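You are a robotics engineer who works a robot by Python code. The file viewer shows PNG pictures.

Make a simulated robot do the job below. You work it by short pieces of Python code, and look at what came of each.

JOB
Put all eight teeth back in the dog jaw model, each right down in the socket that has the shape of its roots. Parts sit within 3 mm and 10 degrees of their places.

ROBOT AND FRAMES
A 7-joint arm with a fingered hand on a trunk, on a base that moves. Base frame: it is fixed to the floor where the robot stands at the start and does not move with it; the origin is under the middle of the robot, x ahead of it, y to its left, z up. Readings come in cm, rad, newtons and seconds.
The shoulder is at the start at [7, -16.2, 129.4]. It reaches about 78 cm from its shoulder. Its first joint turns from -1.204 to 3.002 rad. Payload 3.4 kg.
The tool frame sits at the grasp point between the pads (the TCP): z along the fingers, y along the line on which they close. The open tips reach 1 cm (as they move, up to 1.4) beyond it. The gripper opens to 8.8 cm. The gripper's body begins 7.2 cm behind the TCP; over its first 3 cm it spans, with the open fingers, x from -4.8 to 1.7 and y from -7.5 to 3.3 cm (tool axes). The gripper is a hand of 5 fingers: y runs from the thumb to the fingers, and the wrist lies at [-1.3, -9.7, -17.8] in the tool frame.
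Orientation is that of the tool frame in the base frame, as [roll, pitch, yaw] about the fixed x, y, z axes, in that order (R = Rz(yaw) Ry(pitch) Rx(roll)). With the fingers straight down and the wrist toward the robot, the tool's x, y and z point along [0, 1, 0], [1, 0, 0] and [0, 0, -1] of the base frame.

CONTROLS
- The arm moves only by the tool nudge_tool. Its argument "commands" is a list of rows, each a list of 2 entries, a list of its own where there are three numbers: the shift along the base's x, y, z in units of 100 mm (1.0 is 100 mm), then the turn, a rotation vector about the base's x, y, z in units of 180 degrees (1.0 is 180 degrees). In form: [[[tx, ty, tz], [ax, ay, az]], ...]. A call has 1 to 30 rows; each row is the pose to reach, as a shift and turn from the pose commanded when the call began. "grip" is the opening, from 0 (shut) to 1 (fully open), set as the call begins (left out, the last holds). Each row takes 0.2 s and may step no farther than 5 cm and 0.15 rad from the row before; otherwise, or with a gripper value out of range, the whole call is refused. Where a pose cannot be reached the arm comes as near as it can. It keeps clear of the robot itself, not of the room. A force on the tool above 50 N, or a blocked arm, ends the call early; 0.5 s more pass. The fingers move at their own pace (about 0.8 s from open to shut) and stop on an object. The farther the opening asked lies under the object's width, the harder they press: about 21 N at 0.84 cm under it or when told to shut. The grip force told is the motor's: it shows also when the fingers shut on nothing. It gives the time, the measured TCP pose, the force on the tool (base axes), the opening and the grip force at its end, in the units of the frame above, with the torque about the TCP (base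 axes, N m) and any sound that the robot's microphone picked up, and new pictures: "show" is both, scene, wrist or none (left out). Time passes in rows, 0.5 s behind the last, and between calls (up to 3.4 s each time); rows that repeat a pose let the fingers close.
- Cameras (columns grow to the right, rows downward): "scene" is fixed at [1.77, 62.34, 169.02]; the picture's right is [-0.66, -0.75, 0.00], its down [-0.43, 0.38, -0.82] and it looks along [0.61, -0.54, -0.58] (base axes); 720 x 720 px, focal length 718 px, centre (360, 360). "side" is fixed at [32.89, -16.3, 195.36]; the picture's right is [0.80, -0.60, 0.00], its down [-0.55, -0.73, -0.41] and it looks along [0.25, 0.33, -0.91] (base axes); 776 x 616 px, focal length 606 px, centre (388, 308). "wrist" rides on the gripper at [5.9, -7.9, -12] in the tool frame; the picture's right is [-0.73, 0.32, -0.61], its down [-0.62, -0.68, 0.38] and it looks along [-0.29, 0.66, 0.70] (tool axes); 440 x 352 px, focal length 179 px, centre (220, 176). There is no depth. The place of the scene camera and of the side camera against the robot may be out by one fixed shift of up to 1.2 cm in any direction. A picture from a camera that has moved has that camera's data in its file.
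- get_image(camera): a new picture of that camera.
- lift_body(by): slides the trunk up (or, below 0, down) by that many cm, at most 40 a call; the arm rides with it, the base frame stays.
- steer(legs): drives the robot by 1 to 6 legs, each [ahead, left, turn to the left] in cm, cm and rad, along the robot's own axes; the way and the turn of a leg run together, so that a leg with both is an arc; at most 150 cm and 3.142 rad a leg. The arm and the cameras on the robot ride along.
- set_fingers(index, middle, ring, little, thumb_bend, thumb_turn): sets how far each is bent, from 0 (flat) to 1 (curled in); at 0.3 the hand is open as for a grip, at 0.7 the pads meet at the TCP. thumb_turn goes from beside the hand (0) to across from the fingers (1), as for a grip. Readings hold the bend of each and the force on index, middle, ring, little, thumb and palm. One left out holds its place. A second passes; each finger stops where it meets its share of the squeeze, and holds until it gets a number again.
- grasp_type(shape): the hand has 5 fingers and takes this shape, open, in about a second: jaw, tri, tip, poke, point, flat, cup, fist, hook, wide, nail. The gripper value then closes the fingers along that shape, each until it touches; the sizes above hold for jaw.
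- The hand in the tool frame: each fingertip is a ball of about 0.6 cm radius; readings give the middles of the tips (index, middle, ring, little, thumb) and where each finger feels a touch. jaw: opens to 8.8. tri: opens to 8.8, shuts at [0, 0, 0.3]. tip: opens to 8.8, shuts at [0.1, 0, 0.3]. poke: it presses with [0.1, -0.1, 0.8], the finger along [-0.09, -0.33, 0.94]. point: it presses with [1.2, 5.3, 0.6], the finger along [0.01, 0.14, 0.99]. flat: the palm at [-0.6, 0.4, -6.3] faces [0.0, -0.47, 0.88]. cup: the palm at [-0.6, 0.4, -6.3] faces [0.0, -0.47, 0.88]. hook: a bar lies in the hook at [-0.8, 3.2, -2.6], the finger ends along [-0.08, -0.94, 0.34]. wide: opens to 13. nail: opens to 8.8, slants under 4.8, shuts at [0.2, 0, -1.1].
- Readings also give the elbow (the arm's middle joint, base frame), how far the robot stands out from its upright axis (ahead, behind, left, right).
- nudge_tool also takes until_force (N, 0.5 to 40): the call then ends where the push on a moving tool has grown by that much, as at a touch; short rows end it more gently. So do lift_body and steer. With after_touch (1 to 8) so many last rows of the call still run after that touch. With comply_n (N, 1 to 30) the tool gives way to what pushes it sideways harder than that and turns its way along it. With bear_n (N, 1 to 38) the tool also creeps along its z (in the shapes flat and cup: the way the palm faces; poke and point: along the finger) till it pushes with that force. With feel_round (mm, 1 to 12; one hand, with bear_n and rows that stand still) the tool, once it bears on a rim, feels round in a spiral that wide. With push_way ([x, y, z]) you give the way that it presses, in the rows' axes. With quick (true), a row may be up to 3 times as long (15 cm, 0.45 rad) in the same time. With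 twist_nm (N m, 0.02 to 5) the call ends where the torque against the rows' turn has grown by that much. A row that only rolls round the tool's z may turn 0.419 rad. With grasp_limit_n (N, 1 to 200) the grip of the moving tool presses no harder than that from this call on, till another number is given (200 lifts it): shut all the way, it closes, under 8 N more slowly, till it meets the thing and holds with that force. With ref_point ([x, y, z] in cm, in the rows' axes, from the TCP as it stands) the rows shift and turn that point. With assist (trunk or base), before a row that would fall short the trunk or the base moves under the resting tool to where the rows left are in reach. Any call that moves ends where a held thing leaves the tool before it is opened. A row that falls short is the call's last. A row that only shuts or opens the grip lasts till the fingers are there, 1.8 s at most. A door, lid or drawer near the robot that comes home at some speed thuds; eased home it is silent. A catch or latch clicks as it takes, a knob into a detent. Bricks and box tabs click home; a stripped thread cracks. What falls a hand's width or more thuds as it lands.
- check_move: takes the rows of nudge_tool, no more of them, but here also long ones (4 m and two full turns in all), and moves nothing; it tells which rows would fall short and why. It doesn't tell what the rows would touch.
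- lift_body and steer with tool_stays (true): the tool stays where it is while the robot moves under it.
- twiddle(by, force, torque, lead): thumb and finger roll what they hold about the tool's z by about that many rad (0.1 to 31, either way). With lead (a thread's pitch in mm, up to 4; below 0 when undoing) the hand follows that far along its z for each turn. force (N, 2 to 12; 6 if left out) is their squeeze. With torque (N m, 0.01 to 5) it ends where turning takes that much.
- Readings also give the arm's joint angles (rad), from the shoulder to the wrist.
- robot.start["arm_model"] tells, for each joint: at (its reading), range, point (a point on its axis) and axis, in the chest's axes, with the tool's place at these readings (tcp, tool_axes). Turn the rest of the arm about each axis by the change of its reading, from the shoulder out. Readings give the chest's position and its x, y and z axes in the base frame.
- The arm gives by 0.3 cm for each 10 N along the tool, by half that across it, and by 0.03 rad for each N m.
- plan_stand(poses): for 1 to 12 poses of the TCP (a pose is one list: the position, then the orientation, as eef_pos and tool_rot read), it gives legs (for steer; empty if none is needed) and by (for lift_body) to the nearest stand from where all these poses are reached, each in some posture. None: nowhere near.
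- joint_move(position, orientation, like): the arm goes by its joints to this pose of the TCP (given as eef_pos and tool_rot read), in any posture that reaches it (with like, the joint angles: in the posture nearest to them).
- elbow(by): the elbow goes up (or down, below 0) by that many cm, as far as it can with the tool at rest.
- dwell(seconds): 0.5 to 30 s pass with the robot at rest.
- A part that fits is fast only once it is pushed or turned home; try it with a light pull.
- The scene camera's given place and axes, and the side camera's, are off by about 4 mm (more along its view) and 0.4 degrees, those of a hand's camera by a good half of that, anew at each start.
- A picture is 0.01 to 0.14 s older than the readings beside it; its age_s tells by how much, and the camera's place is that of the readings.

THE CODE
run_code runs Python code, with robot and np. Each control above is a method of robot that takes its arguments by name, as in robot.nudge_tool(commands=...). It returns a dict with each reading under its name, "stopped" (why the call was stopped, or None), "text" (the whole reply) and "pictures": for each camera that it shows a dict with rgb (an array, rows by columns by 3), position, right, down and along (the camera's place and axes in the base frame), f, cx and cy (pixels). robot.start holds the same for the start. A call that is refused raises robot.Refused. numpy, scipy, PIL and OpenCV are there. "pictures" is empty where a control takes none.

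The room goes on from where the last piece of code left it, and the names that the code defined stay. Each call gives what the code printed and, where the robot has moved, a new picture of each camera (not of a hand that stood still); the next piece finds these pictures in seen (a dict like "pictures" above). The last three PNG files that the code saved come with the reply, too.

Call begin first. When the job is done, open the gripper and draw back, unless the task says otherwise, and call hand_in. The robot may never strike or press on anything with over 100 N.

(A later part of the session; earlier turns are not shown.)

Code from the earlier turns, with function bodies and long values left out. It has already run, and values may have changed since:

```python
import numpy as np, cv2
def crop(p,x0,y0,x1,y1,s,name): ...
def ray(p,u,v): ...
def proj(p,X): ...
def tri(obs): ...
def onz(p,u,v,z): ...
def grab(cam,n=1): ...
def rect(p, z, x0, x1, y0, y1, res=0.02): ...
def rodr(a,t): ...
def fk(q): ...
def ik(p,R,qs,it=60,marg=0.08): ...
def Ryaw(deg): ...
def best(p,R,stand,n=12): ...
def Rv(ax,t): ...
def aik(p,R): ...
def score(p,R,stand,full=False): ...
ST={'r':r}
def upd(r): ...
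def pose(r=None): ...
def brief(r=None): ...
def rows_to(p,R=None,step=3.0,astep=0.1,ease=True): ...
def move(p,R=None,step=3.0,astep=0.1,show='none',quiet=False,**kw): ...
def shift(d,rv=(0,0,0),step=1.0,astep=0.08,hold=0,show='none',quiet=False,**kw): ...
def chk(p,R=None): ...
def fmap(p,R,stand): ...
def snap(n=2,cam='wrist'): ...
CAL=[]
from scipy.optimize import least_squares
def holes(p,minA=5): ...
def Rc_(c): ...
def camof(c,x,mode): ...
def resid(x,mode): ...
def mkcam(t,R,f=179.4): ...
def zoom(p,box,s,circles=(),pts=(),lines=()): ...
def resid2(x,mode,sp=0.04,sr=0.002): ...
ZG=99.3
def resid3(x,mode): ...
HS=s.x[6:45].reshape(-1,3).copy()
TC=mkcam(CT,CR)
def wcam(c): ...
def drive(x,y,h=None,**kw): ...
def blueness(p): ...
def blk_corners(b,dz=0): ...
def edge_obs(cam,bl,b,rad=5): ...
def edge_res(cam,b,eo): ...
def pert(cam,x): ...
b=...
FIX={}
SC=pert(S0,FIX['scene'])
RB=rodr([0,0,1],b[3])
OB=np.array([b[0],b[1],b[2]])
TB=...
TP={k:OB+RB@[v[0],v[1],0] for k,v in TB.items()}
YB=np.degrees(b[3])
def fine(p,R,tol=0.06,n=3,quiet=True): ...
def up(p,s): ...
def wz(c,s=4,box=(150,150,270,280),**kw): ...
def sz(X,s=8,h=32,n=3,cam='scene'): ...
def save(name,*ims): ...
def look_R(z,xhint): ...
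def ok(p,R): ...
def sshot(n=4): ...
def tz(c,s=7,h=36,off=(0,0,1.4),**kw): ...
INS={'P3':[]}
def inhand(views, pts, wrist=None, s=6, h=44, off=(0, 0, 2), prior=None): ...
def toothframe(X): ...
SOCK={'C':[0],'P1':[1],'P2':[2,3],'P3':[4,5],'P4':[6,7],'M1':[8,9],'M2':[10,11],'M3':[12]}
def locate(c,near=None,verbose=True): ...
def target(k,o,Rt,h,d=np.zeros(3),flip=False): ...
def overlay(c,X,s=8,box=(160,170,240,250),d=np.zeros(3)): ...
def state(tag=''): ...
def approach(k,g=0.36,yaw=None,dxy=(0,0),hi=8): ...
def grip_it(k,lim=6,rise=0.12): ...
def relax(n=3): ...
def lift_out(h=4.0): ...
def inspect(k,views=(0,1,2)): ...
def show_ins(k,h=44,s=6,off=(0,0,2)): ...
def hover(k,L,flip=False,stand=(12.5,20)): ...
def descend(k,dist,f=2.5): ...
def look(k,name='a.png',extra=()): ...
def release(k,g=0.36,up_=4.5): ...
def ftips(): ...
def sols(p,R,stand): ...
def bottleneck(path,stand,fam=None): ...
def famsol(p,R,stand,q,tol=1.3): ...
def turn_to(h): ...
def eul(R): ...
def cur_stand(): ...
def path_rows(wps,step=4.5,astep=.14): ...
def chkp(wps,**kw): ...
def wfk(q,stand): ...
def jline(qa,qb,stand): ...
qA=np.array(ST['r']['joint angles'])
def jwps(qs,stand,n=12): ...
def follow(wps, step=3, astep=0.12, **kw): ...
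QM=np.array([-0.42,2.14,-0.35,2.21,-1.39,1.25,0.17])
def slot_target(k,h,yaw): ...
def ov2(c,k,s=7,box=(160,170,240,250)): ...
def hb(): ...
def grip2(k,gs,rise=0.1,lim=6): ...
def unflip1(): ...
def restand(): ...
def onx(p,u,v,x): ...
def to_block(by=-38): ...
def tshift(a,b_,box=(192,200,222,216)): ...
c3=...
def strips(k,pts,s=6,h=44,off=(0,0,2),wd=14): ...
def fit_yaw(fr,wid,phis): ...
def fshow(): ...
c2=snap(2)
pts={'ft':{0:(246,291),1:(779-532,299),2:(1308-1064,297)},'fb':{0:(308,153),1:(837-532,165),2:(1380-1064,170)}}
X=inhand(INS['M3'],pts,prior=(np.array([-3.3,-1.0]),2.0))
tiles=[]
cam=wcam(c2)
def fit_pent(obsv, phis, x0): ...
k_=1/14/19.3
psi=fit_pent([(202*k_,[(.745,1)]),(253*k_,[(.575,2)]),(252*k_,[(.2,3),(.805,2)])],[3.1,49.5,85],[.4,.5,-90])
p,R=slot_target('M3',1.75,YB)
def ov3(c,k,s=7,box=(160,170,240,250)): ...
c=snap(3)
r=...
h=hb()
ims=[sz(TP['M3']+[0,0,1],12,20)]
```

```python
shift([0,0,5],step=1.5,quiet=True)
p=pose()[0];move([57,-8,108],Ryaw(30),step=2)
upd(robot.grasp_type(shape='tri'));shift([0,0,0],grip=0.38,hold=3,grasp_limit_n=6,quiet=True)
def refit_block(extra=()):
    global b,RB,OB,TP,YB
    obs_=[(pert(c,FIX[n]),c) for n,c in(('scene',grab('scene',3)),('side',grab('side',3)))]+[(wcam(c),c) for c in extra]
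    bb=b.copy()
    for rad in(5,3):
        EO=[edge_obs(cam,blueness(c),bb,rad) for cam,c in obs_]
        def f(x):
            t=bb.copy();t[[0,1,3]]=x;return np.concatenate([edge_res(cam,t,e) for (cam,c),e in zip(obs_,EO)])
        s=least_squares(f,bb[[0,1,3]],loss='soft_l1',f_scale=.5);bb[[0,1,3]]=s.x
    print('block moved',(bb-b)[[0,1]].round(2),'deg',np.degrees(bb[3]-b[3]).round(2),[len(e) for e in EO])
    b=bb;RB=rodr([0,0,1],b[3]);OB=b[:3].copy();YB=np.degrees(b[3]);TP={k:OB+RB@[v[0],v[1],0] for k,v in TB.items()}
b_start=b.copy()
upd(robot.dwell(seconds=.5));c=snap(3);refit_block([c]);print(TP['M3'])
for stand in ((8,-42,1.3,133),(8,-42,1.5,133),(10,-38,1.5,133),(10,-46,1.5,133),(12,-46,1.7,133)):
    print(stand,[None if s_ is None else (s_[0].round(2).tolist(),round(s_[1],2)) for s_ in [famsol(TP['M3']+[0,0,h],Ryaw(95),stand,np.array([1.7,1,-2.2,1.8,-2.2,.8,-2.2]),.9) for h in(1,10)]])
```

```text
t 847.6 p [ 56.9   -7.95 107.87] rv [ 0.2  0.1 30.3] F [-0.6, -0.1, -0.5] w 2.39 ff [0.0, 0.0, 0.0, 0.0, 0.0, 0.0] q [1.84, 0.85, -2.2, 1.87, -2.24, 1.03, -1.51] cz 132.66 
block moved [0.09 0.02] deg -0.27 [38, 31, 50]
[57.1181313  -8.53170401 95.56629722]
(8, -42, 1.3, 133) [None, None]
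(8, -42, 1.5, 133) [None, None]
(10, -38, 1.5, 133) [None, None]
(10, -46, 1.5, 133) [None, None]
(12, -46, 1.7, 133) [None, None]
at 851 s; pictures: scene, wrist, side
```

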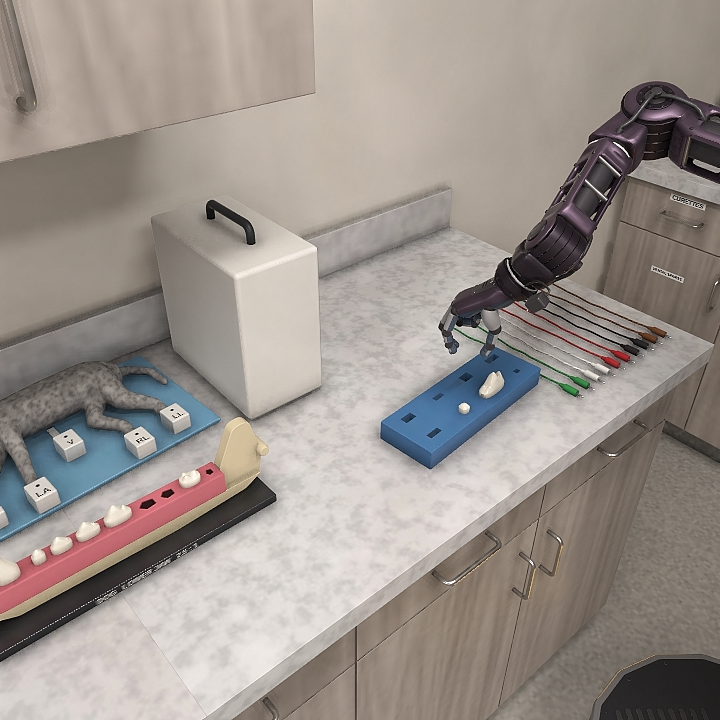

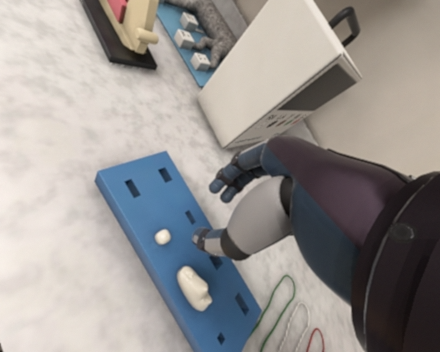

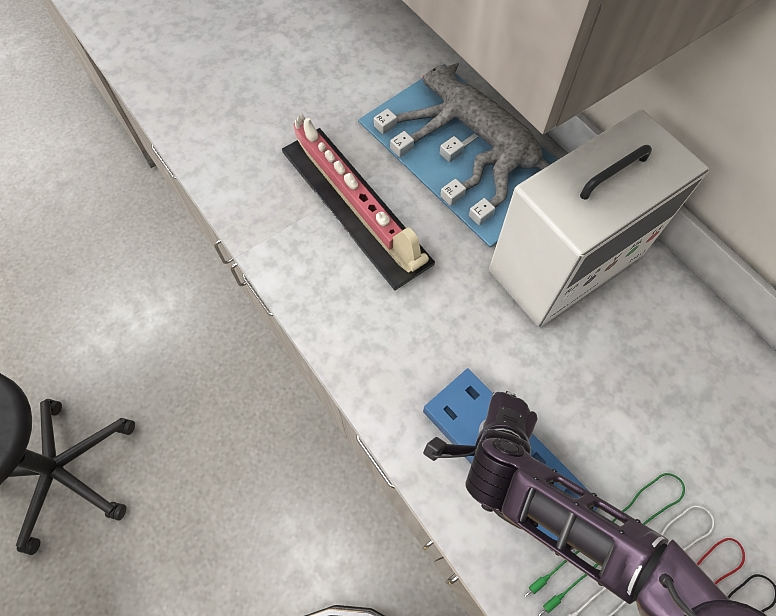

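```python
res=[]
for bx in (9,13):
 for by in range(-66,-30,4):
  for h in (0.85,1.1,1.3,1.5):
    for cz in (126,133,139):
        stand=(bx,by,h,cz);q=np.array([1.7,.9,-2.1,1.6,-2.2,.7,-2.3])
        ss=[famsol(TP['M3']+[0,0,hh],Ryaw(95),stand,q,.9) for hh in(1,8)]
        if all(s_ is not None for s_ in ss):res.append((round(min(s_[1] for s_ in ss),2),stand,ss[0][0].round(2).tolist()))
res.sort(key=lambda a:-a[0])
for r in res[:10]:print(r)
print([r for r in res if r[1][1]>=-54][:4])
```

```text
(np.float64(0.27), (13, -34, 1.1, 139), [1.22, 1.19, -2.05, 1.73, -2.4, 0.2, -2.53])
(np.float64(0.26), (13, -46, 1.3, 139), [1.26, 1.12, -2.06, 1.5, -2.1, 0.17, -2.65])
(np.float64(0.26), (13, -42, 1.1, 139), [1.38, 0.93, -2.22, 1.52, -2.25, 0.15, -2.48])
(np.float64(0.26), (13, -42, 1.3, 139), [1.11, 1.25, -1.9, 1.62, -2.25, 0.2, -2.6])
(np.float64(0.24), (13, -38, 1.1, 139), [1.32, 1.06, -2.15, 1.64, -2.38, 0.18, -2.45])
(np.float64(0.24), (13, -34, 0.85, 139), [1.4, 0.8, -2.25, 1.6, -2.24, 0.15, -2.59])
(np.float64(0.22), (13, -38, 0.85, 139), [1.42, 0.67, -2.28, 1.48, -2.04, 0.13, -2.69])
(np.float64(0.21), (13, -46, 1.1, 139), [1.41, 0.79, -2.27, 1.38, -1.88, 0.11, -2.75])
(np.float64(0.19), (13, -38, 1.3, 139), [1.07, 1.35, -1.92, 1.72, -2.51, 0.17, -2.39])
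(np.float64(0.17), (13, -42, 1.1, 133), [1.52, 1.03, -2.18, 1.68, -2.0, 0.29, -2.73])
[(np.float64(0.27), (13, -34, 1.1, 139), [1.22, 1.19, -2.05, 1.73, -2.4, 0.2, -2.53]), (np.float64(0.26), (13, -46, 1.3, 139), [1.26, 1.12, -2.06, 1.5, -2.1, 0.17, -2.65]), (np.float64(0.26), (13, -42, 1.1, 139), [1.38, 0.93, -2.22, 1.52, -2.25, 0.15, -2.48]), (np.float64(0.26), (13, -42, 1.3, 139), [1.11, 1.25, -1.9, 1.62, -2.25, 0.2, -2.6])]
at 851 s; pictures: none, as the robot has not moved
```

```python
print(TP); print(SOCK); print(HS)
print(brief() if False else '')
```

```text
{'M2': array([61.62025873, -0.65827728, 95.56629722]), 'P3': array([56.53566224, -1.05435624, 95.56629722]), 'P2': array([62.20272779, -8.13562506, 95.56629722]), 'M3': array([57.1181313 , -8.53170401, 95.56629722]), 'C': array([ 62.78519684, -15.61297283,  95.56629722]), 'M1': array([ 57.70060036, -16.00905179,  95.56629722]), 'P4': array([ 63.3676659 , -23.09032061,  95.56629722]), 'P1': array([ 58.28306941, -23.48639957,  95.56629722])}
{'C': [0], 'P1': [1], 'P2': [2, 3], 'P3': [4, 5], 'P4': [6, 7], 'M1': [8, 9], 'M2': [10, 11], 'M3': [12]}
[[69.00978555 57.86395774 99.28464916]
 [68.97003963 54.17512245 99.28777127]
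 [68.92925145 52.11067775 99.30335093]
 [68.90448947 50.88587084 99.29762457]
 [68.8725399  48.85451609 99.29838475]
 [68.84008939 47.36607528 99.30623816]
 [68.80369982 45.13663964 99.30122808]
 [68.76025929 43.30981355 99.30283015]
 [68.71472206 40.2665367  99.27639945]
 [68.65846751 37.3818025  99.29529703]
 [68.60200451 34.63313074 99.29071519]
 [68.57232862 33.35748037 99.32617601]
 [68.54735338 31.09091105 99.29353059]]
at 851 s; pictures: none, as the robot has not moved
```

```python
save('a.png',sz(TP['M3']+[0,-3,1.5],6,60),sz(TP['M3']+[0,-3,1.5],6,60,cam='side'))
save('b.png',sz(np.array([68.7,44,101]),5,90))
```

```text
at 851 s; pictures: a.png, b.png
```

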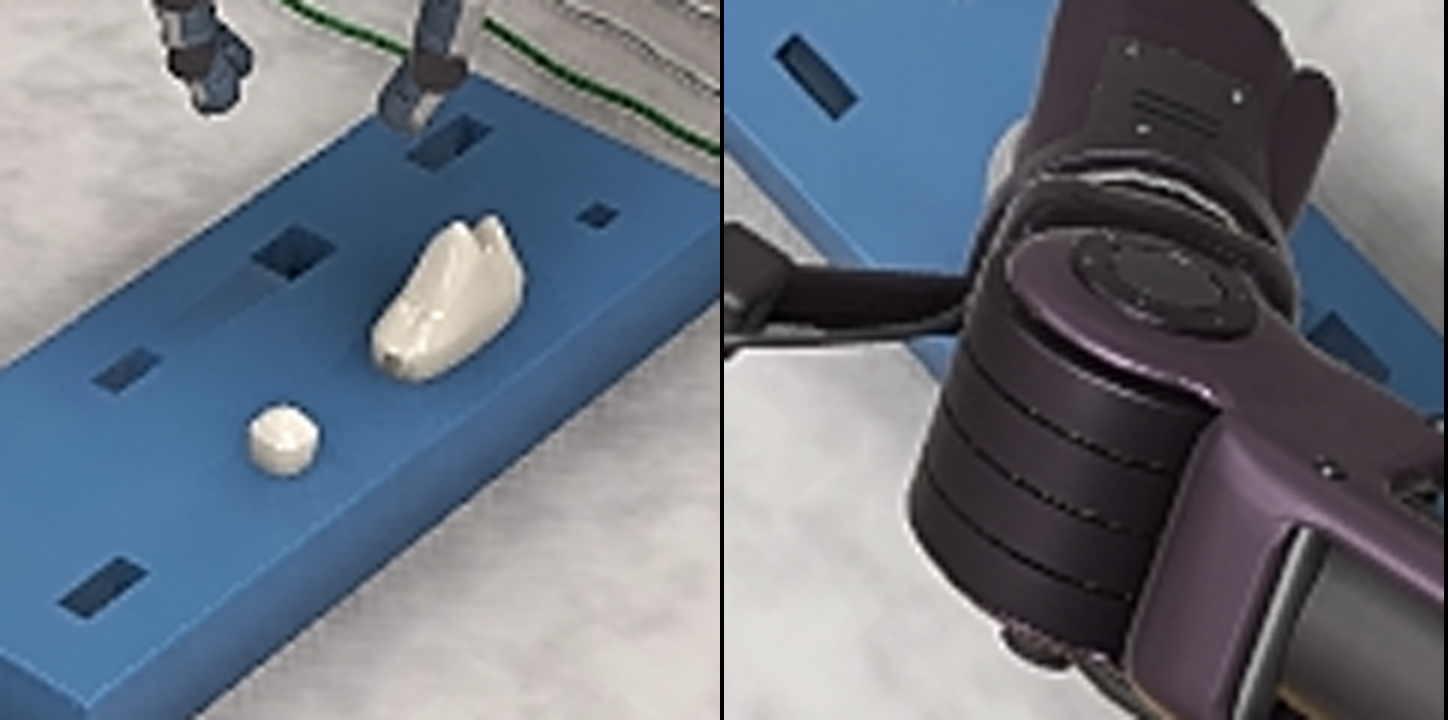

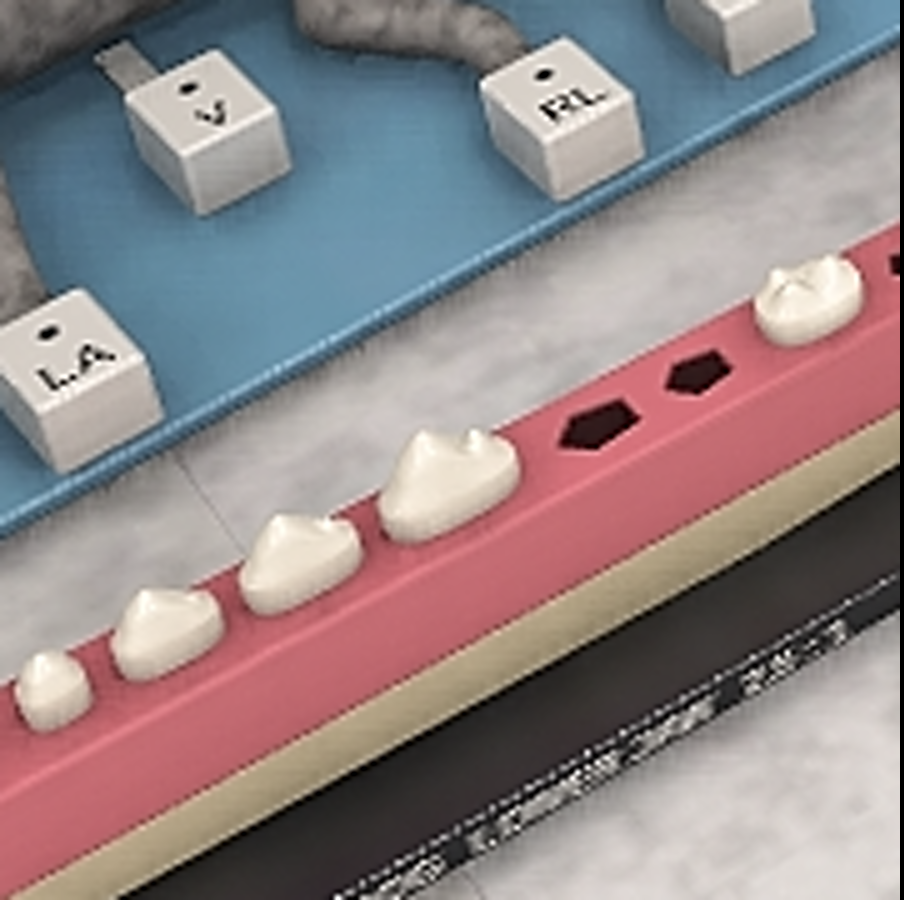

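```python
p=pose()[0];move([p[0],p[1],112],None,step=2,quiet=True)
cp=ST['r']['chest position'];move([cp[0]+53.5,cp[1]+28,112],Ryaw(0),step=2)
drive(5,-2)
upd(robot.lift_body(by=142-ST['r']['chest position'][2]));brief()
turn_to(1.2)
print(cur_stand(),qA,QM)
print(ok(np.array([50.2,28.7,116.2]),Ryaw(50)))
```

```text
t 853.7 p [ 57.69  -6.03 112.08] rv [-0.2  0.1 -0.3] F [1.0, -0.2, 0.0] w 3.43 ff [0.0, 0.1, 0.1, 0.0, 0.0, 0.0] q [1.95, 0.62, -2.23, 1.7, -1.95, 1.33, -1.15] cz 132.47 
t 855.9 p [ 58.14  25.44 112.18] rv [-0.1  0.1 -0.3] F [0.0, 0.3, 0.1] w 3.43 ff [0.0, 0.0, 0.0, 0.0, 0.0, 0.1] q [1.95, 0.62, -2.23, 1.7, -1.95, 1.33, -1.15] cz 132.5 
   base [4.69, -2.32, 132.5] [4.3, -1.82, 0.847]
t 857.7 p [ 58.21  25.69 121.42] rv [-0.2  0.1 -0.2] F [0.0, -0.8, 0.7] w 3.43 ff [0.0, 0.1, 0.0, 0.0, 0.0, 0.1] q [1.95, 0.62, -2.23, 1.7, -1.94, 1.33, -1.15] cz 141.78 
t 859.3 p [ 45.26  42.39 121.64] rv [-0.4  0.1 19.8] F [-1.1, 0.2, 0.4] w 3.43 ff [0.0, 0.0, 0.0, 0.0, 0.0, 0.0] q [1.95, 0.62, -2.23, 1.7, -1.94, 1.33, -1.16] cz 141.78 
(4.67, -2.18, np.float64(1.1963064784478243), 141.78) [ 1.901  1.292 -2.262  2.155 -2.405  1.052 -1.655] [-0.42  2.14 -0.35  2.21 -1.39  1.25  0.17]
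(True, 'every row is in reach\nfingertips at the last pose, as now bent (base frame): [[51.1, 30.9, 115.8], [52.2, 29.9, 115.8], [51.4, 26.9, 120.8], [52.1, 26.2, 121.3], [48.7, 27.0, 115.9]]')
at 859 s; pictures: scene, wrist, side
```

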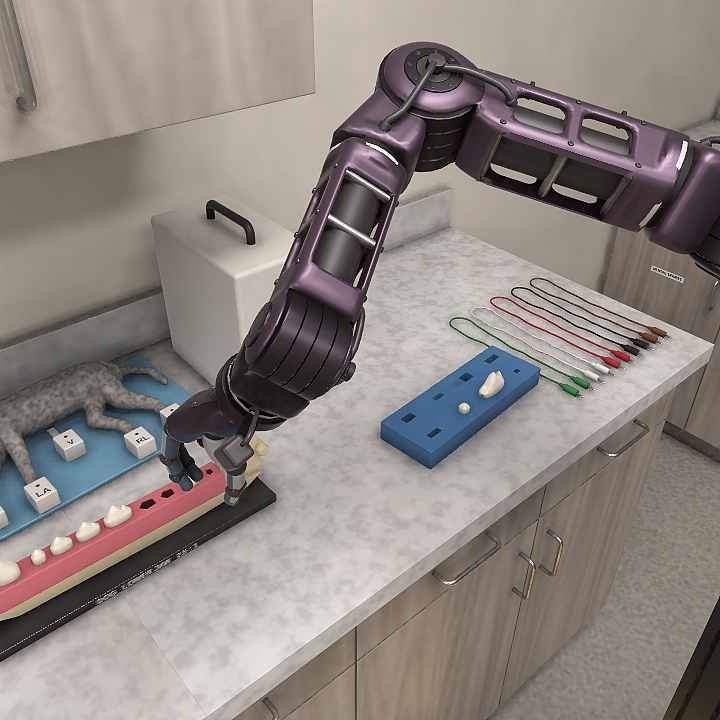

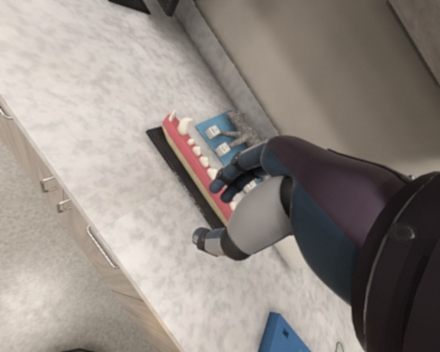

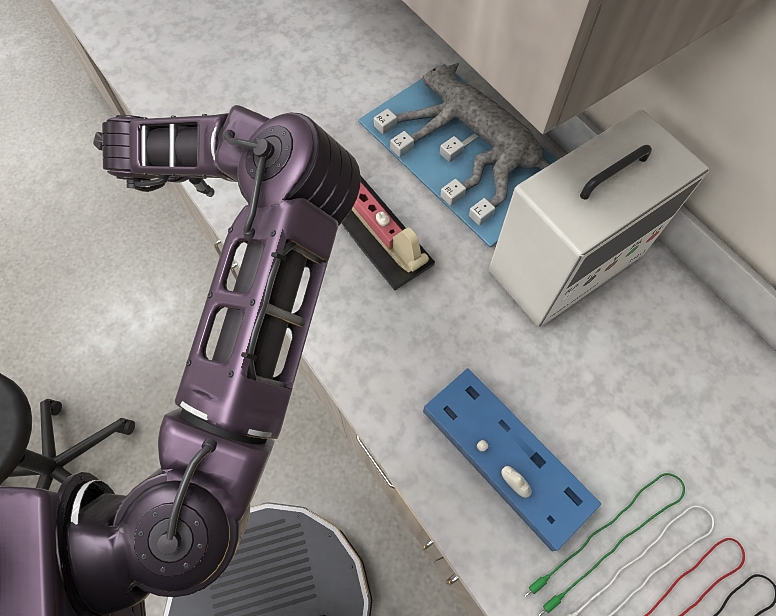

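```python
move([50.2,28.7,116.2],Ryaw(50),step=2.5)
qn=np.array(ST['r']['joint angles']);print(qn-qA, ST['r']['elbow'])
W=jwps([qn,QM],cur_stand(),28)
for s in np.linspace(0,1,8):
    p,R,E=wfk(qn+(QM-qn)*s,cur_stand());print(p.round(1),np.round(E,1) if np.ndim(E)==1 else np.round(E[3],1))
```

```text
t 861.9 p [ 50.23  28.77 116.23] rv [-0.  -0.1 49.9] F [0.3, -0.6, -0.2] w 3.43 ff [0.0, 0.1, 0.1, 0.1, 0.0, 0.0] q [1.87, 1.31, -2.22, 2.14, -2.39, 1.06, -1.69] cz 141.64 
[-0.027  0.015  0.045 -0.012  0.016  0.006 -0.036] [52.68, -2.77, 143.19]
[ 50.3  28.7 116.3] [ 53.2  -2.7 143.1]
[ 48.7  23.9 112.2] [ 52.9  -6.1 140.4]
[ 48.6  18.3 110. ] [ 52.1  -9.8 140.1]
[ 49.5  12.6 109.6] [ 51.2 -12.8 142. ]
[ 50.8   7.6 110.7] [ 50.5 -13.9 145.6]
[ 51.7   4.1 112.8] [ 50.1 -12.7 149.8]
[ 51.8   2.6 114.9] [ 50.1  -8.9 153.3]
[ 50.2   2.8 116. ] [ 50.2  -3.1 155. ]
at 862 s; pictures: scene, wrist, side
```

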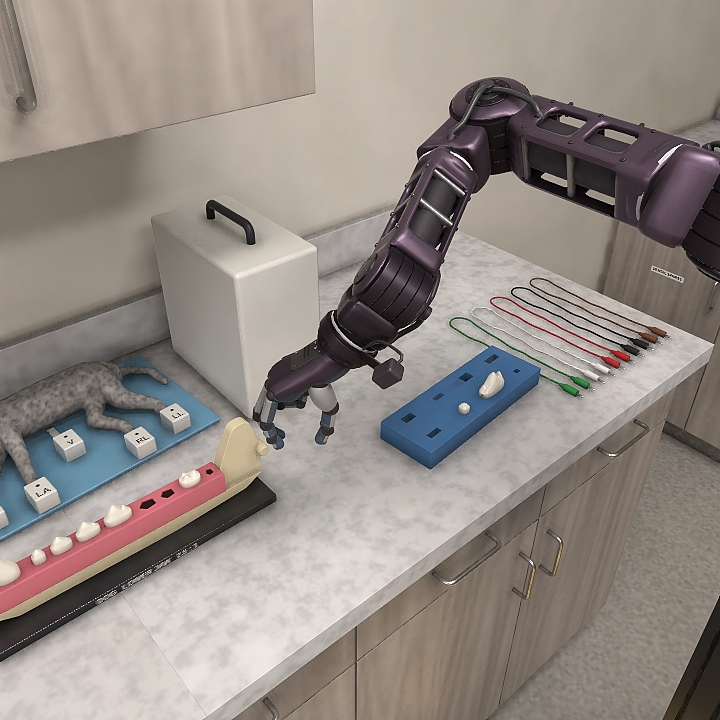

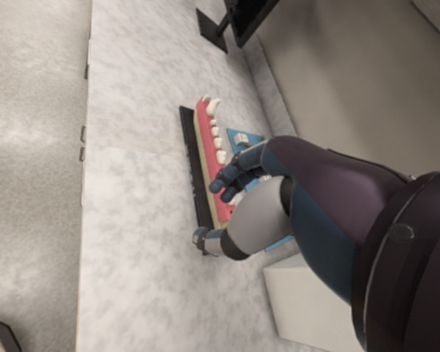

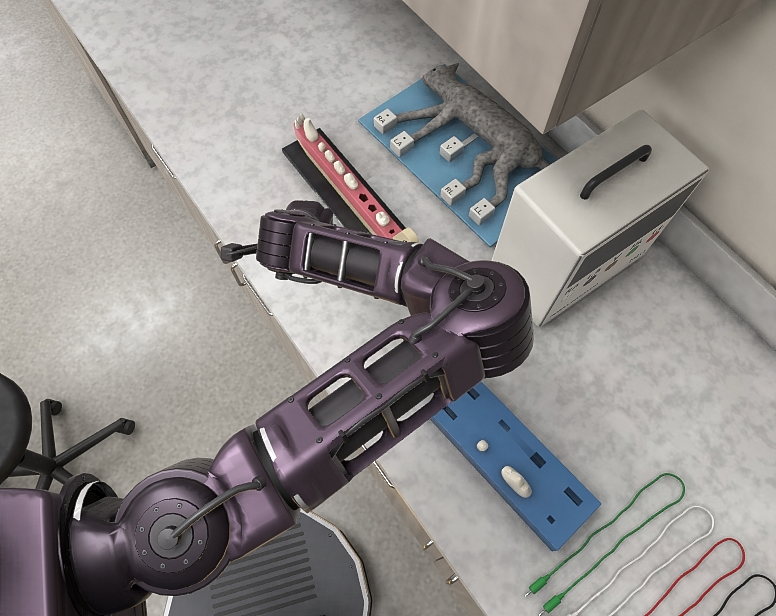

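```python
g=follow(W)
if g:
    p=pose()[0]
    g=follow([(p+[0,-2,0],Ryaw(-130)),(p+[2,-10,-2],Ryaw(-175))],astep=.1)
print(g,ST['r']['elbow'])
```

```text
t 868.3 p [ 51.6    2.52 115.14] rv [  2.8   8.3 -82. ] F [0.6, 0.0, -0.8] w 3.43 ff [0.0, 0.1, 0.0, 0.0, 0.1, 0.1] q [0.04, 1.92, -0.64, 2.21, -1.57, 1.41, -0.02] cz 141.63 
t 870.2 p [ 50.09   2.88 116.02] rv [  0.5  -0.3 -89.7] F [0.0, -0.6, -0.7] w 3.43 ff [0.0, 0.1, 0.1, 0.0, 0.0, 0.0] q [-0.33, 2.0, -0.32, 2.21, -1.45, 1.42, 0.21] cz 141.75 
t 873.8 p [ 52.08  -7.34 113.98] rv [   0.2    0.5 -175.5] F [-0.5, 0.3, 0.5] w 3.43 ff [0.0, 0.0, 0.1, 0.0, 0.0, 0.0] q [-0.03, 2.08, -1.17, 1.77, -0.46, 1.07, 0.23] cz 141.88 
True [48.91, -10.53, 154.48]
at 874 s; pictures: scene, wrist, side
```

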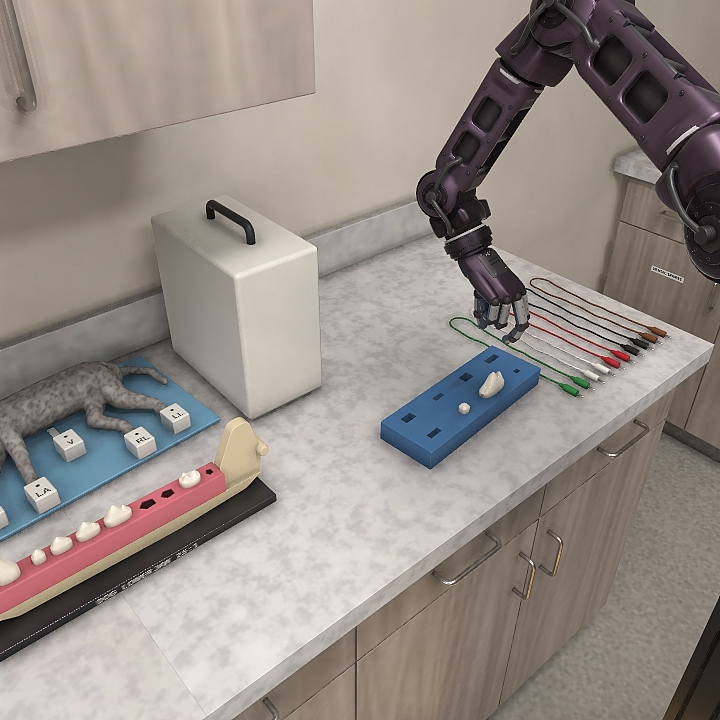

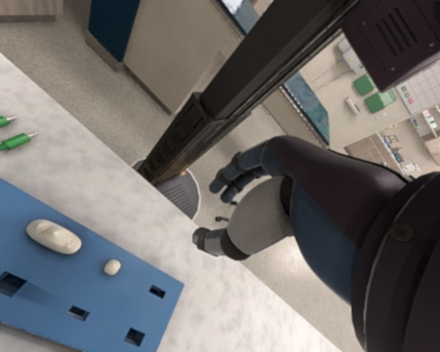

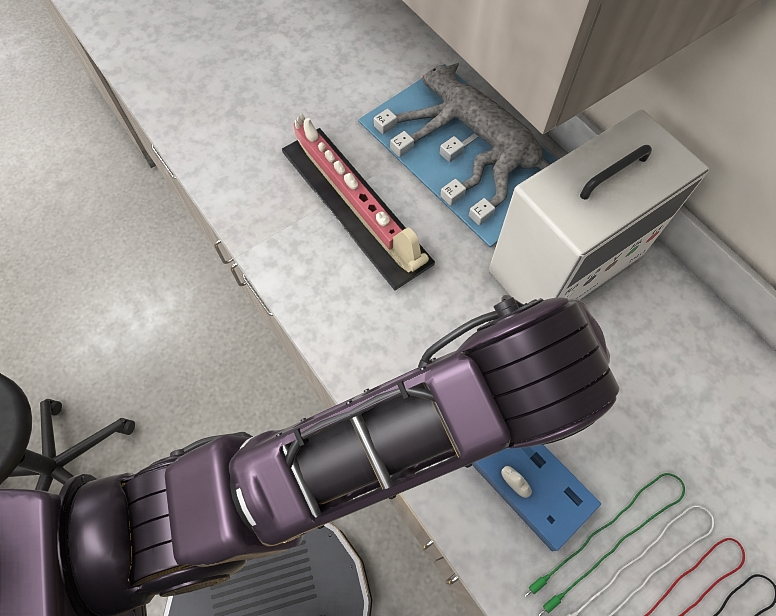

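```python
qn=np.array(ST['r']['joint angles'])
for sx in (9,12.6):
  for sy in (3,-4,-8,-12,-16):
    for cz in (132,135,138):
        res=[famsol(TP['M1']+[0,0,h],Ryaw(YB+180),(sx,sy,1.2,cz),qn) for h in (1,7)]
        print(sx,sy,cz,[None if r is None else (round(float(r[1]),2),np.round(r[0],1).tolist()) for r in res])
```

```text
9 3 132 [(0.39, [-0.4, 1.8, -1.4, 1.4, -0.1, 1.0, -0.4]), (0.34, [-0.2, 2.0, -1.5, 1.5, -0.1, 1.1, -0.4])]
9 3 135 [(0.4, [-0.4, 1.7, -1.3, 1.3, -0.1, 1.0, -0.4]), (0.37, [-0.2, 1.9, -1.5, 1.4, -0.1, 1.0, -0.4])]
9 3 138 [(0.4, [-0.6, 1.6, -1.1, 1.2, -0.2, 1.0, -0.3]), (0.39, [-0.4, 1.8, -1.4, 1.4, -0.1, 1.0, -0.4])]
9 -4 132 [(0.44, [-0.5, 1.9, -1.1, 1.5, -0.2, 1.0, -0.2]), (0.39, [-0.4, 2.1, -1.3, 1.6, -0.1, 1.0, -0.3])]
9 -4 135 [(0.43, [-0.3, 1.8, -1.2, 1.4, -0.3, 1.0, -0.1]), (0.42, [-0.4, 2.0, -1.2, 1.6, -0.1, 1.0, -0.2])]
9 -4 138 [(0.43, [-0.4, 1.7, -1.0, 1.3, -0.4, 1.0, -0.0]), (0.44, [-0.5, 1.9, -1.1, 1.5, -0.2, 1.0, -0.2])]
9 -8 132 [(0.45, [-0.5, 1.9, -1.0, 1.5, -0.2, 1.0, -0.1]), (0.4, [-0.4, 2.1, -1.1, 1.7, -0.1, 1.0, -0.1])]
9 -8 135 [(0.46, [-0.7, 1.8, -0.8, 1.5, -0.3, 1.0, -0.0]), (0.43, [-0.5, 2.0, -1.1, 1.6, -0.2, 1.0, -0.1])]
9 -8 138 [(0.44, [-0.7, 1.7, -0.7, 1.4, -0.4, 1.0, 0.1]), (0.45, [-0.5, 1.9, -1.0, 1.5, -0.2, 1.0, -0.1])]
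9 -12 132 [(0.45, [-0.6, 1.9, -0.8, 1.6, -0.2, 1.0, 0.1]), (0.4, [-0.5, 2.1, -1.0, 1.7, -0.1, 1.0, -0.0])]
9 -12 135 [(0.44, [-0.6, 1.8, -0.7, 1.5, -0.4, 1.0, 0.2]), (0.43, [-0.5, 2.0, -0.9, 1.6, -0.2, 1.0, 0.0])]
9 -12 138 [(0.37, [-0.5, 1.6, -0.7, 1.4, -0.7, 1.0, 0.3]), (0.45, [-0.6, 1.9, -0.8, 1.6, -0.2, 1.0, 0.1])]
9 -16 132 [(0.43, [-0.6, 1.9, -0.6, 1.6, -0.4, 1.0, 0.2]), (0.4, [-0.6, 2.1, -0.8, 1.7, -0.1, 1.0, 0.1])]
9 -16 135 [(0.41, [-0.7, 1.8, -0.5, 1.5, -0.5, 1.0, 0.3]), (0.44, [-0.7, 2.1, -0.7, 1.6, -0.1, 1.0, 0.0])]
9 -16 138 [(0.28, [-0.4, 1.6, -0.5, 1.4, -0.8, 1.1, 0.5]), (0.43, [-0.6, 1.9, -0.6, 1.6, -0.4, 1.0, 0.2])]
12.6 3 132 [(0.53, [-0.2, 1.9, -1.5, 1.6, -0.1, 0.9, -0.4]), (0.46, [-0.1, 2.0, -1.6, 1.7, -0.2, 1.0, -0.4])]
12.6 3 135 [(0.54, [-0.2, 1.8, -1.6, 1.5, -0.2, 0.9, -0.3]), (0.5, [-0.2, 1.9, -1.6, 1.6, -0.1, 0.9, -0.4])]
12.6 3 138 [(0.55, [-0.5, 1.7, -1.3, 1.4, -0.1, 0.9, -0.4]), (0.53, [-0.2, 1.9, -1.5, 1.6, -0.1, 0.9, -0.4])]
12.6 -4 132 [(0.58, [-0.5, 1.9, -1.2, 1.7, -0.1, 0.8, -0.2]), (0.47, [-0.1, 2.1, -1.4, 1.8, -0.3, 0.9, -0.1])]
12.6 -4 135 [(0.58, [-0.4, 1.8, -1.2, 1.6, -0.3, 0.8, -0.1]), (0.54, [-0.3, 2.0, -1.3, 1.7, -0.2, 0.9, -0.2])]
12.6 -4 138 [(0.58, [-0.4, 1.7, -1.1, 1.5, -0.3, 0.8, -0.0]), (0.58, [-0.5, 1.9, -1.2, 1.7, -0.1, 0.8, -0.2])]
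12.6 -8 132 [(0.59, [-0.5, 2.0, -1.0, 1.7, -0.2, 0.8, -0.1]), (0.48, [-0.1, 2.1, -1.3, 1.8, -0.4, 0.9, 0.1])]
12.6 -8 135 [(0.59, [-0.5, 1.8, -1.0, 1.7, -0.3, 0.8, 0.0]), (0.53, [-0.2, 2.0, -1.2, 1.8, -0.3, 0.9, 0.0])]
12.6 -8 138 [(0.56, [-0.3, 1.7, -1.1, 1.6, -0.5, 0.9, 0.2]), (0.59, [-0.5, 2.0, -1.0, 1.7, -0.2, 0.8, -0.1])]
12.6 -12 132 [(0.58, [-0.5, 2.0, -0.9, 1.7, -0.3, 0.8, 0.1]), (0.48, [-0.2, 2.1, -1.1, 1.9, -0.4, 0.9, 0.2])]
12.6 -12 135 [(0.56, [-0.4, 1.8, -0.9, 1.7, -0.5, 0.9, 0.3]), (0.53, [-0.3, 2.0, -1.0, 1.8, -0.4, 0.9, 0.2])]
12.6 -12 138 [(0.52, [-0.3, 1.7, -0.9, 1.6, -0.7, 0.9, 0.4]), (0.58, [-0.5, 2.0, -0.9, 1.7, -0.3, 0.8, 0.1])]
12.6 -16 132 [(0.55, [-0.5, 1.9, -0.7, 1.7, -0.4, 0.9, 0.3]), (0.47, [-0.3, 2.1, -0.9, 1.9, -0.4, 0.9, 0.3])]
12.6 -16 135 [(0.51, [-0.5, 1.8, -0.7, 1.7, -0.6, 0.9, 0.4]), (0.53, [-0.4, 2.0, -0.8, 1.8, -0.4, 0.9, 0.3])]
12.6 -16 138 [(0.46, [-0.5, 1.6, -0.6, 1.6, -0.8, 1.0, 0.5]), (0.55, [-0.5, 1.9, -0.7, 1.7, -0.4, 0.9, 0.3])]
at 874 s; pictures: none, as the robot has not moved
```

```python
drive(12.6,-4)
upd(robot.lift_body(by=136-ST['r']['chest position'][2]));brief()
R=Ryaw(YB+180)
print(ok(up(TP['M1'],7),R)[0],ok(up(TP['M1'],1),R)[0])
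move(up(TP['M1'],8),R,step=2,grip=0.50)
fine(up(TP['M1'],4.6),R,quiet=False)
c=snap(3);cam=wcam(c)
pts=[(proj(cam,TP['M1']+RB@[dx,dy,0]),(255,0,0)) for dx in(-1.25,1.25) for dy in(-2.9,0,2.9)]
save('a.png',wz(c,5,(130,150,290,300),pts=pts),sz(TP['M1']+[0,0,3],8,45))
ftips()
```

```text
t 875.4 p [ 60.27  -8.83 113.93] rv [  -0.2    0.3 -175.4] F [0.0, 1.2, -1.5] w 3.43 ff [0.0, 0.0, 0.1, 0.0, 0.0, 0.0] q [-0.03, 2.07, -1.17, 1.77, -0.47, 1.07, 0.24] cz 141.8 
   base [12.83, -3.9, 141.8] [12.13, -4.15, 1.195]
t 876.8 p [ 60.04  -8.8  108.22] rv [ 1.000e-01  1.000e-01 -1.754e+02] F [0.0, -0.3, 0.5] w 3.43 ff [0.1, 0.1, 0.0, 0.0, 0.0, 0.0] q [-0.04, 2.08, -1.16, 1.77, -0.46, 1.07, 0.23] cz 135.94 
True True
t 878.1 p [ 57.77 -16.   103.43] rv [   0.     0.2 -175.4] F [0.8, -1.0, -0.7] w 4.35 ff [0.0, 0.0, 0.1, 0.0, 0.0, 0.0] q [0.01, 1.98, -1.46, 1.74, -0.43, 0.92, 0.01] cz 135.91 
t 882.1 p [ 57.9  -16.04 100.1 ] rv [  -0.3   -0.6 -175.8] F [-0.4, -0.1, -1.0] w 4.35 ff [0.0, 0.0, 0.1, 0.0, 0.0, 0.1] q [-0.0, 1.88, -1.44, 1.67, -0.45, 0.89, 0.04] cz 135.91 
   tips [[0.67, 2.8, 0.31], [-0.75, 2.79, 0.26], [-0.03, -2.92, 0.23]] meanF [-0.2, -0.34, -0.16]
at 882 s; pictures: scene, wrist, side, a.png
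```

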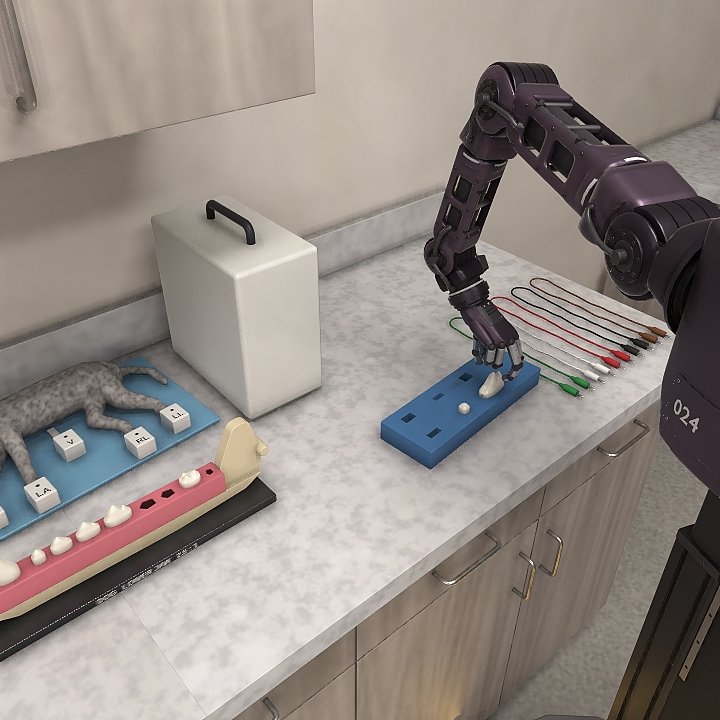

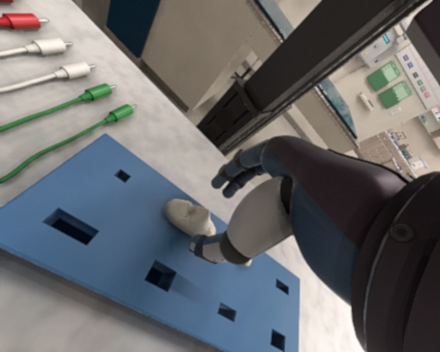

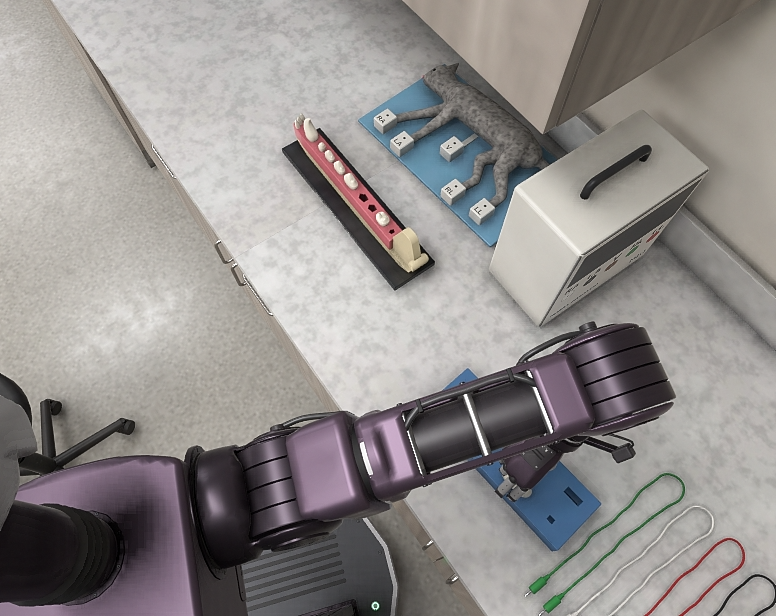

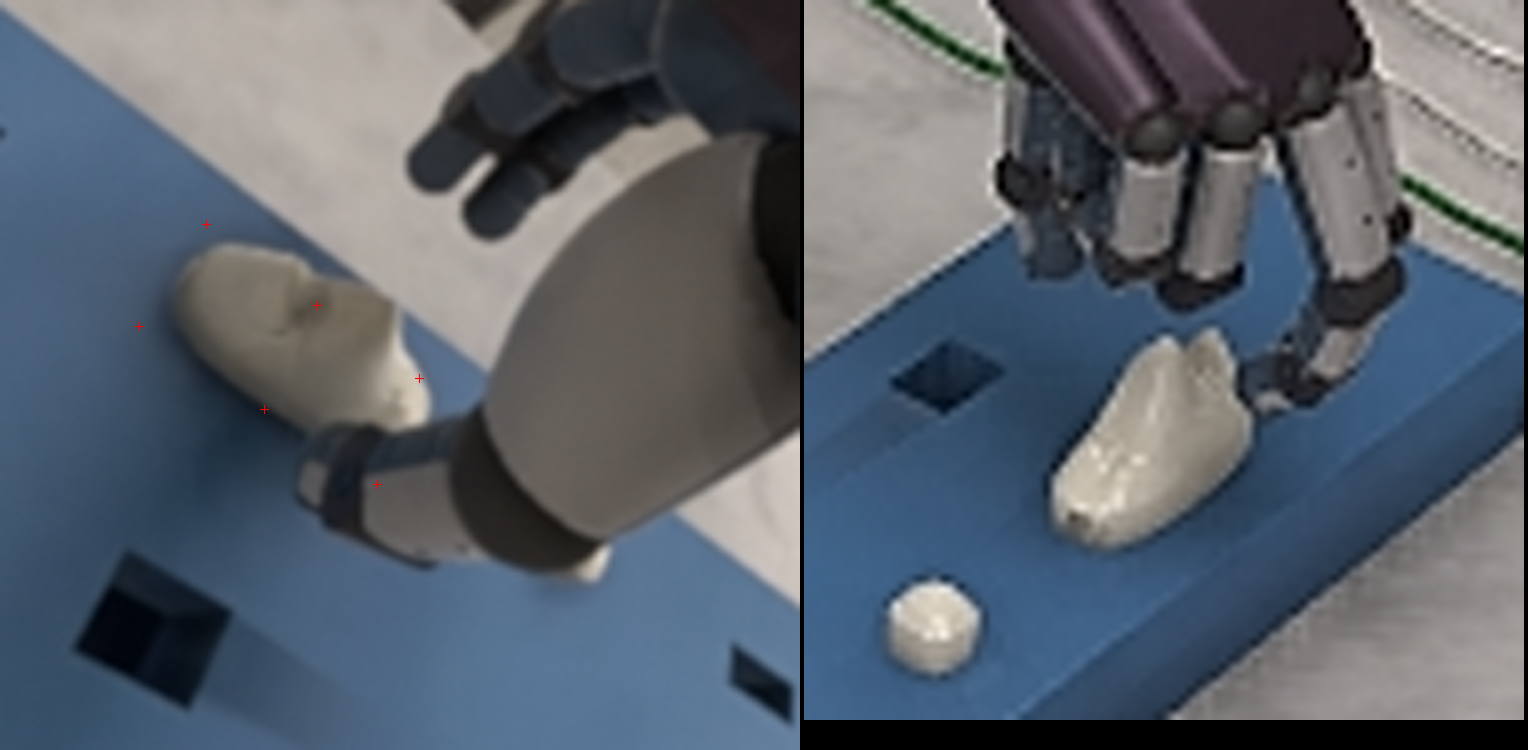

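```python
move(up(TP['M1'],3),R,step=.5,until_force=3)
fine(up(TP['M1'],1.6),R,quiet=False)
ims=grip2('M1',(0.36,0.28,0.10),rise=0.1,lim=6)
save('a.png',*ims);fshow()
```

```text
t 883.6 p [ 57.68 -15.89  98.62] rv [ 1.000e-01  1.000e-01 -1.754e+02] F [-0.3, 0.3, 0.3] w 4.35 ff [0.0, 0.0, 0.0, 0.0, 0.1, 0.1] q [-0.01, 1.84, -1.44, 1.65, -0.46, 0.87, 0.04] cz 135.91 
t 886.9 p [ 57.64 -15.92  97.19] rv [   0.     0.4 -175.9] F [0.3, 0.1, 0.1] w 4.35 ff [0.0, 0.0, 0.0, 0.0, 0.0, 0.1] q [-0.01, 1.8, -1.44, 1.61, -0.45, 0.86, 0.03] cz 135.91 
t 890.7 p [ 57.67 -16.03  96.58] rv [   0.     0.4 -176. ] F [0.3, -0.3, 0.1] w 4.42 ff [0.0, 0.0, 0.0, 0.1, 0.7, 0.0] q [-0.01, 1.77, -1.44, 1.59, -0.45, 0.86, 0.03] cz 135.91 STOP:stopped in row 16: the force on the tool changed by as much as was asked; the commanded pose now lies on the row's line, as far along as the tool got
t 891.2 p [ 57.67 -16.05  96.63] rv [   0.     0.4 -175.9] F [0.2, -0.3, 0.0] w 4.4 ff [0.0, 0.0, 0.0, 0.0, 0.0, 0.0] q [-0.01, 1.78, -1.44, 1.59, -0.45, 0.86, 0.03] cz 135.91 
t 893.0 p [ 57.67 -16.05  96.63] rv [   0.     0.4 -175.9] F [-0.4, 0.5, 0.5] w 3.27 ff [0.0, 0.0, 0.1, 0.0, 0.0, 0.0] q [-0.01, 1.78, -1.44, 1.59, -0.45, 0.86, 0.03] cz 135.91 
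   tips [[0.73, 2.12, 0.25], [-0.85, 2.24, 0.34], [0.06, -2.24, 0.28]] meanF [-0.04, 0.09, -0.05]
t 895.0 p [ 57.51 -16.08  96.55] rv [   0.     0.4 -175.9] F [0.1, 0.0, 1.2] w 2.47 ff [0.6, 0.0, 0.0, 0.0, 0.0, 0.0] q [-0.01, 1.78, -1.44, 1.59, -0.45, 0.86, 0.03] cz 135.91 
   tips [[0.78, 1.8, 0.44], [-0.74, 1.78, 0.27], [0.05, -2.06, 0.21]] meanF [0.25, -0.14, 0.5]
t 896.6 p [ 57.5  -16.07  96.54] rv [   0.     0.4 -176. ] F [-0.9, 0.2, 0.4] w 1.89 ff [2.5, 1.8, 0.0, 0.0, 4.3, 0.0] q [-0.01, 1.78, -1.44, 1.59, -0.45, 0.86, 0.03] cz 135.91 
   tips [[0.74, 1.44, 0.35], [-0.76, 1.55, 0.33], [-0.02, -1.67, 0.25]] meanF [-0.19, -0.01, 0.84]
896.6 [0.62, 0.62, 0.99, 1.0, 0.61, 1.0] [2.5, 1.8, 0.0, 0.0, 4.3, 0.0] [[0.74, 1.44, 0.35], [-0.76, 1.55, 0.33], [-2.13, -0.58, -5.27], [-2.97, -0.67, -5.72], [-0.02, -1.67, 0.25]] [-0.19, -0.01, 0.84]
at 897 s; pictures: scene, wrist, side, a.png
```

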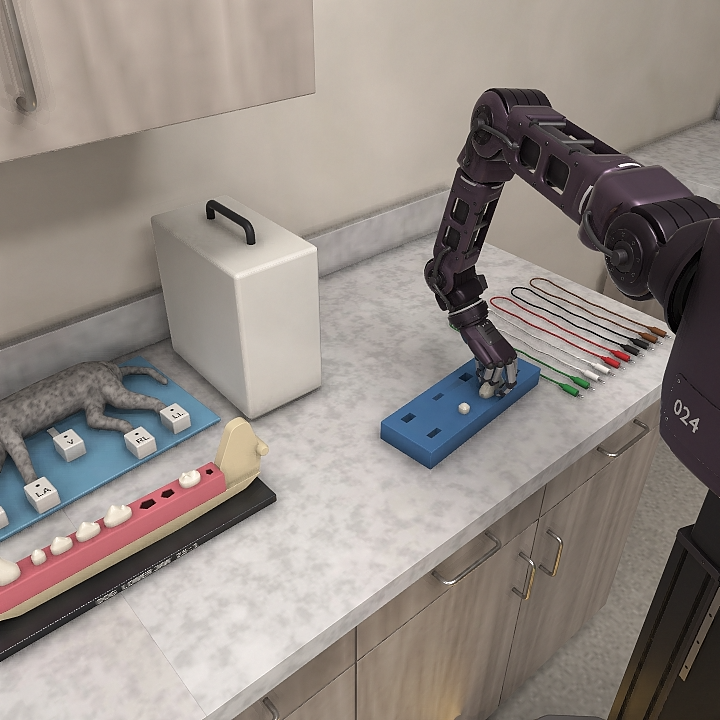

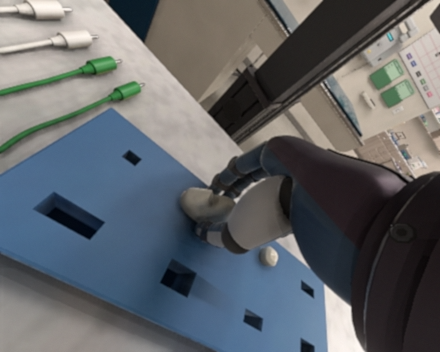

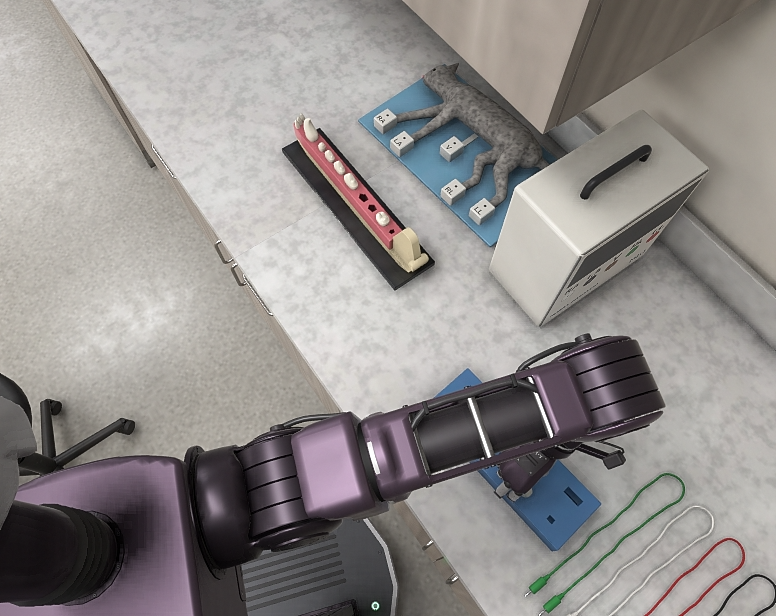

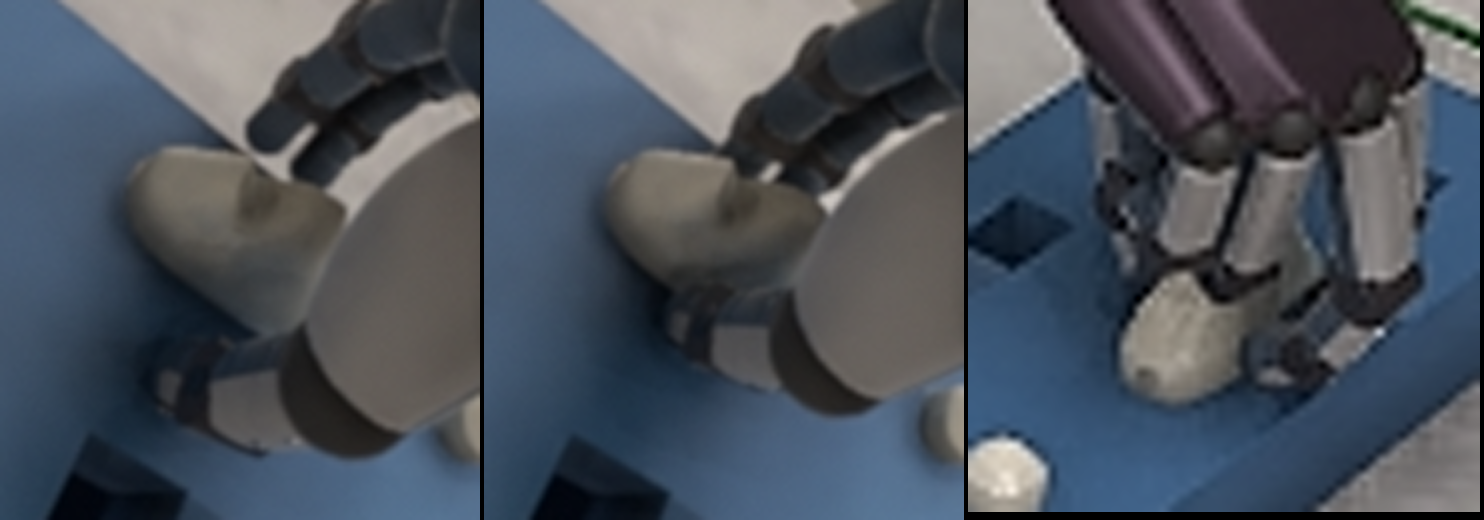

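```python
c=lift_out(5.5);fshow()
save('a.png',wz(c),sz(TP['M1']+[0,0,4.5],8,40))
```

```text
t 898.1 p [ 57.68 -16.05  97.59] rv [   0.     0.4 -175.9] F [-0.1, -0.7, 0.4] w 1.96 ff [2.5, 1.6, 0.1, 0.0, 3.6, 0.0] q [-0.01, 1.81, -1.44, 1.61, -0.45, 0.87, 0.03] cz 135.91 
t 900.9 p [ 57.71 -16.06 102.06] rv [   0.     0.4 -175.9] F [-0.2, 1.5, 0.5] w 1.99 ff [2.2, 1.5, 0.0, 0.0, 3.7, 0.1] q [0.0, 1.95, -1.45, 1.72, -0.42, 0.9, 0.01] cz 135.91 
[[0.74, 1.44, 0.35], [-0.76, 1.55, 0.33], [-0.02, -1.67, 0.25]]
900.9 [0.62, 0.62, 1.0, 1.0, 0.6, 1.0] [2.2, 1.5, 0.0, 0.0, 3.7, 0.1] [[0.74, 1.44, 0.35], [-0.76, 1.55, 0.33], [-2.09, -0.39, -5.25], [-3.12, -0.57, -5.69], [-0.02, -1.67, 0.25]] None
at 901 s; pictures: scene, wrist, side, a.png
```

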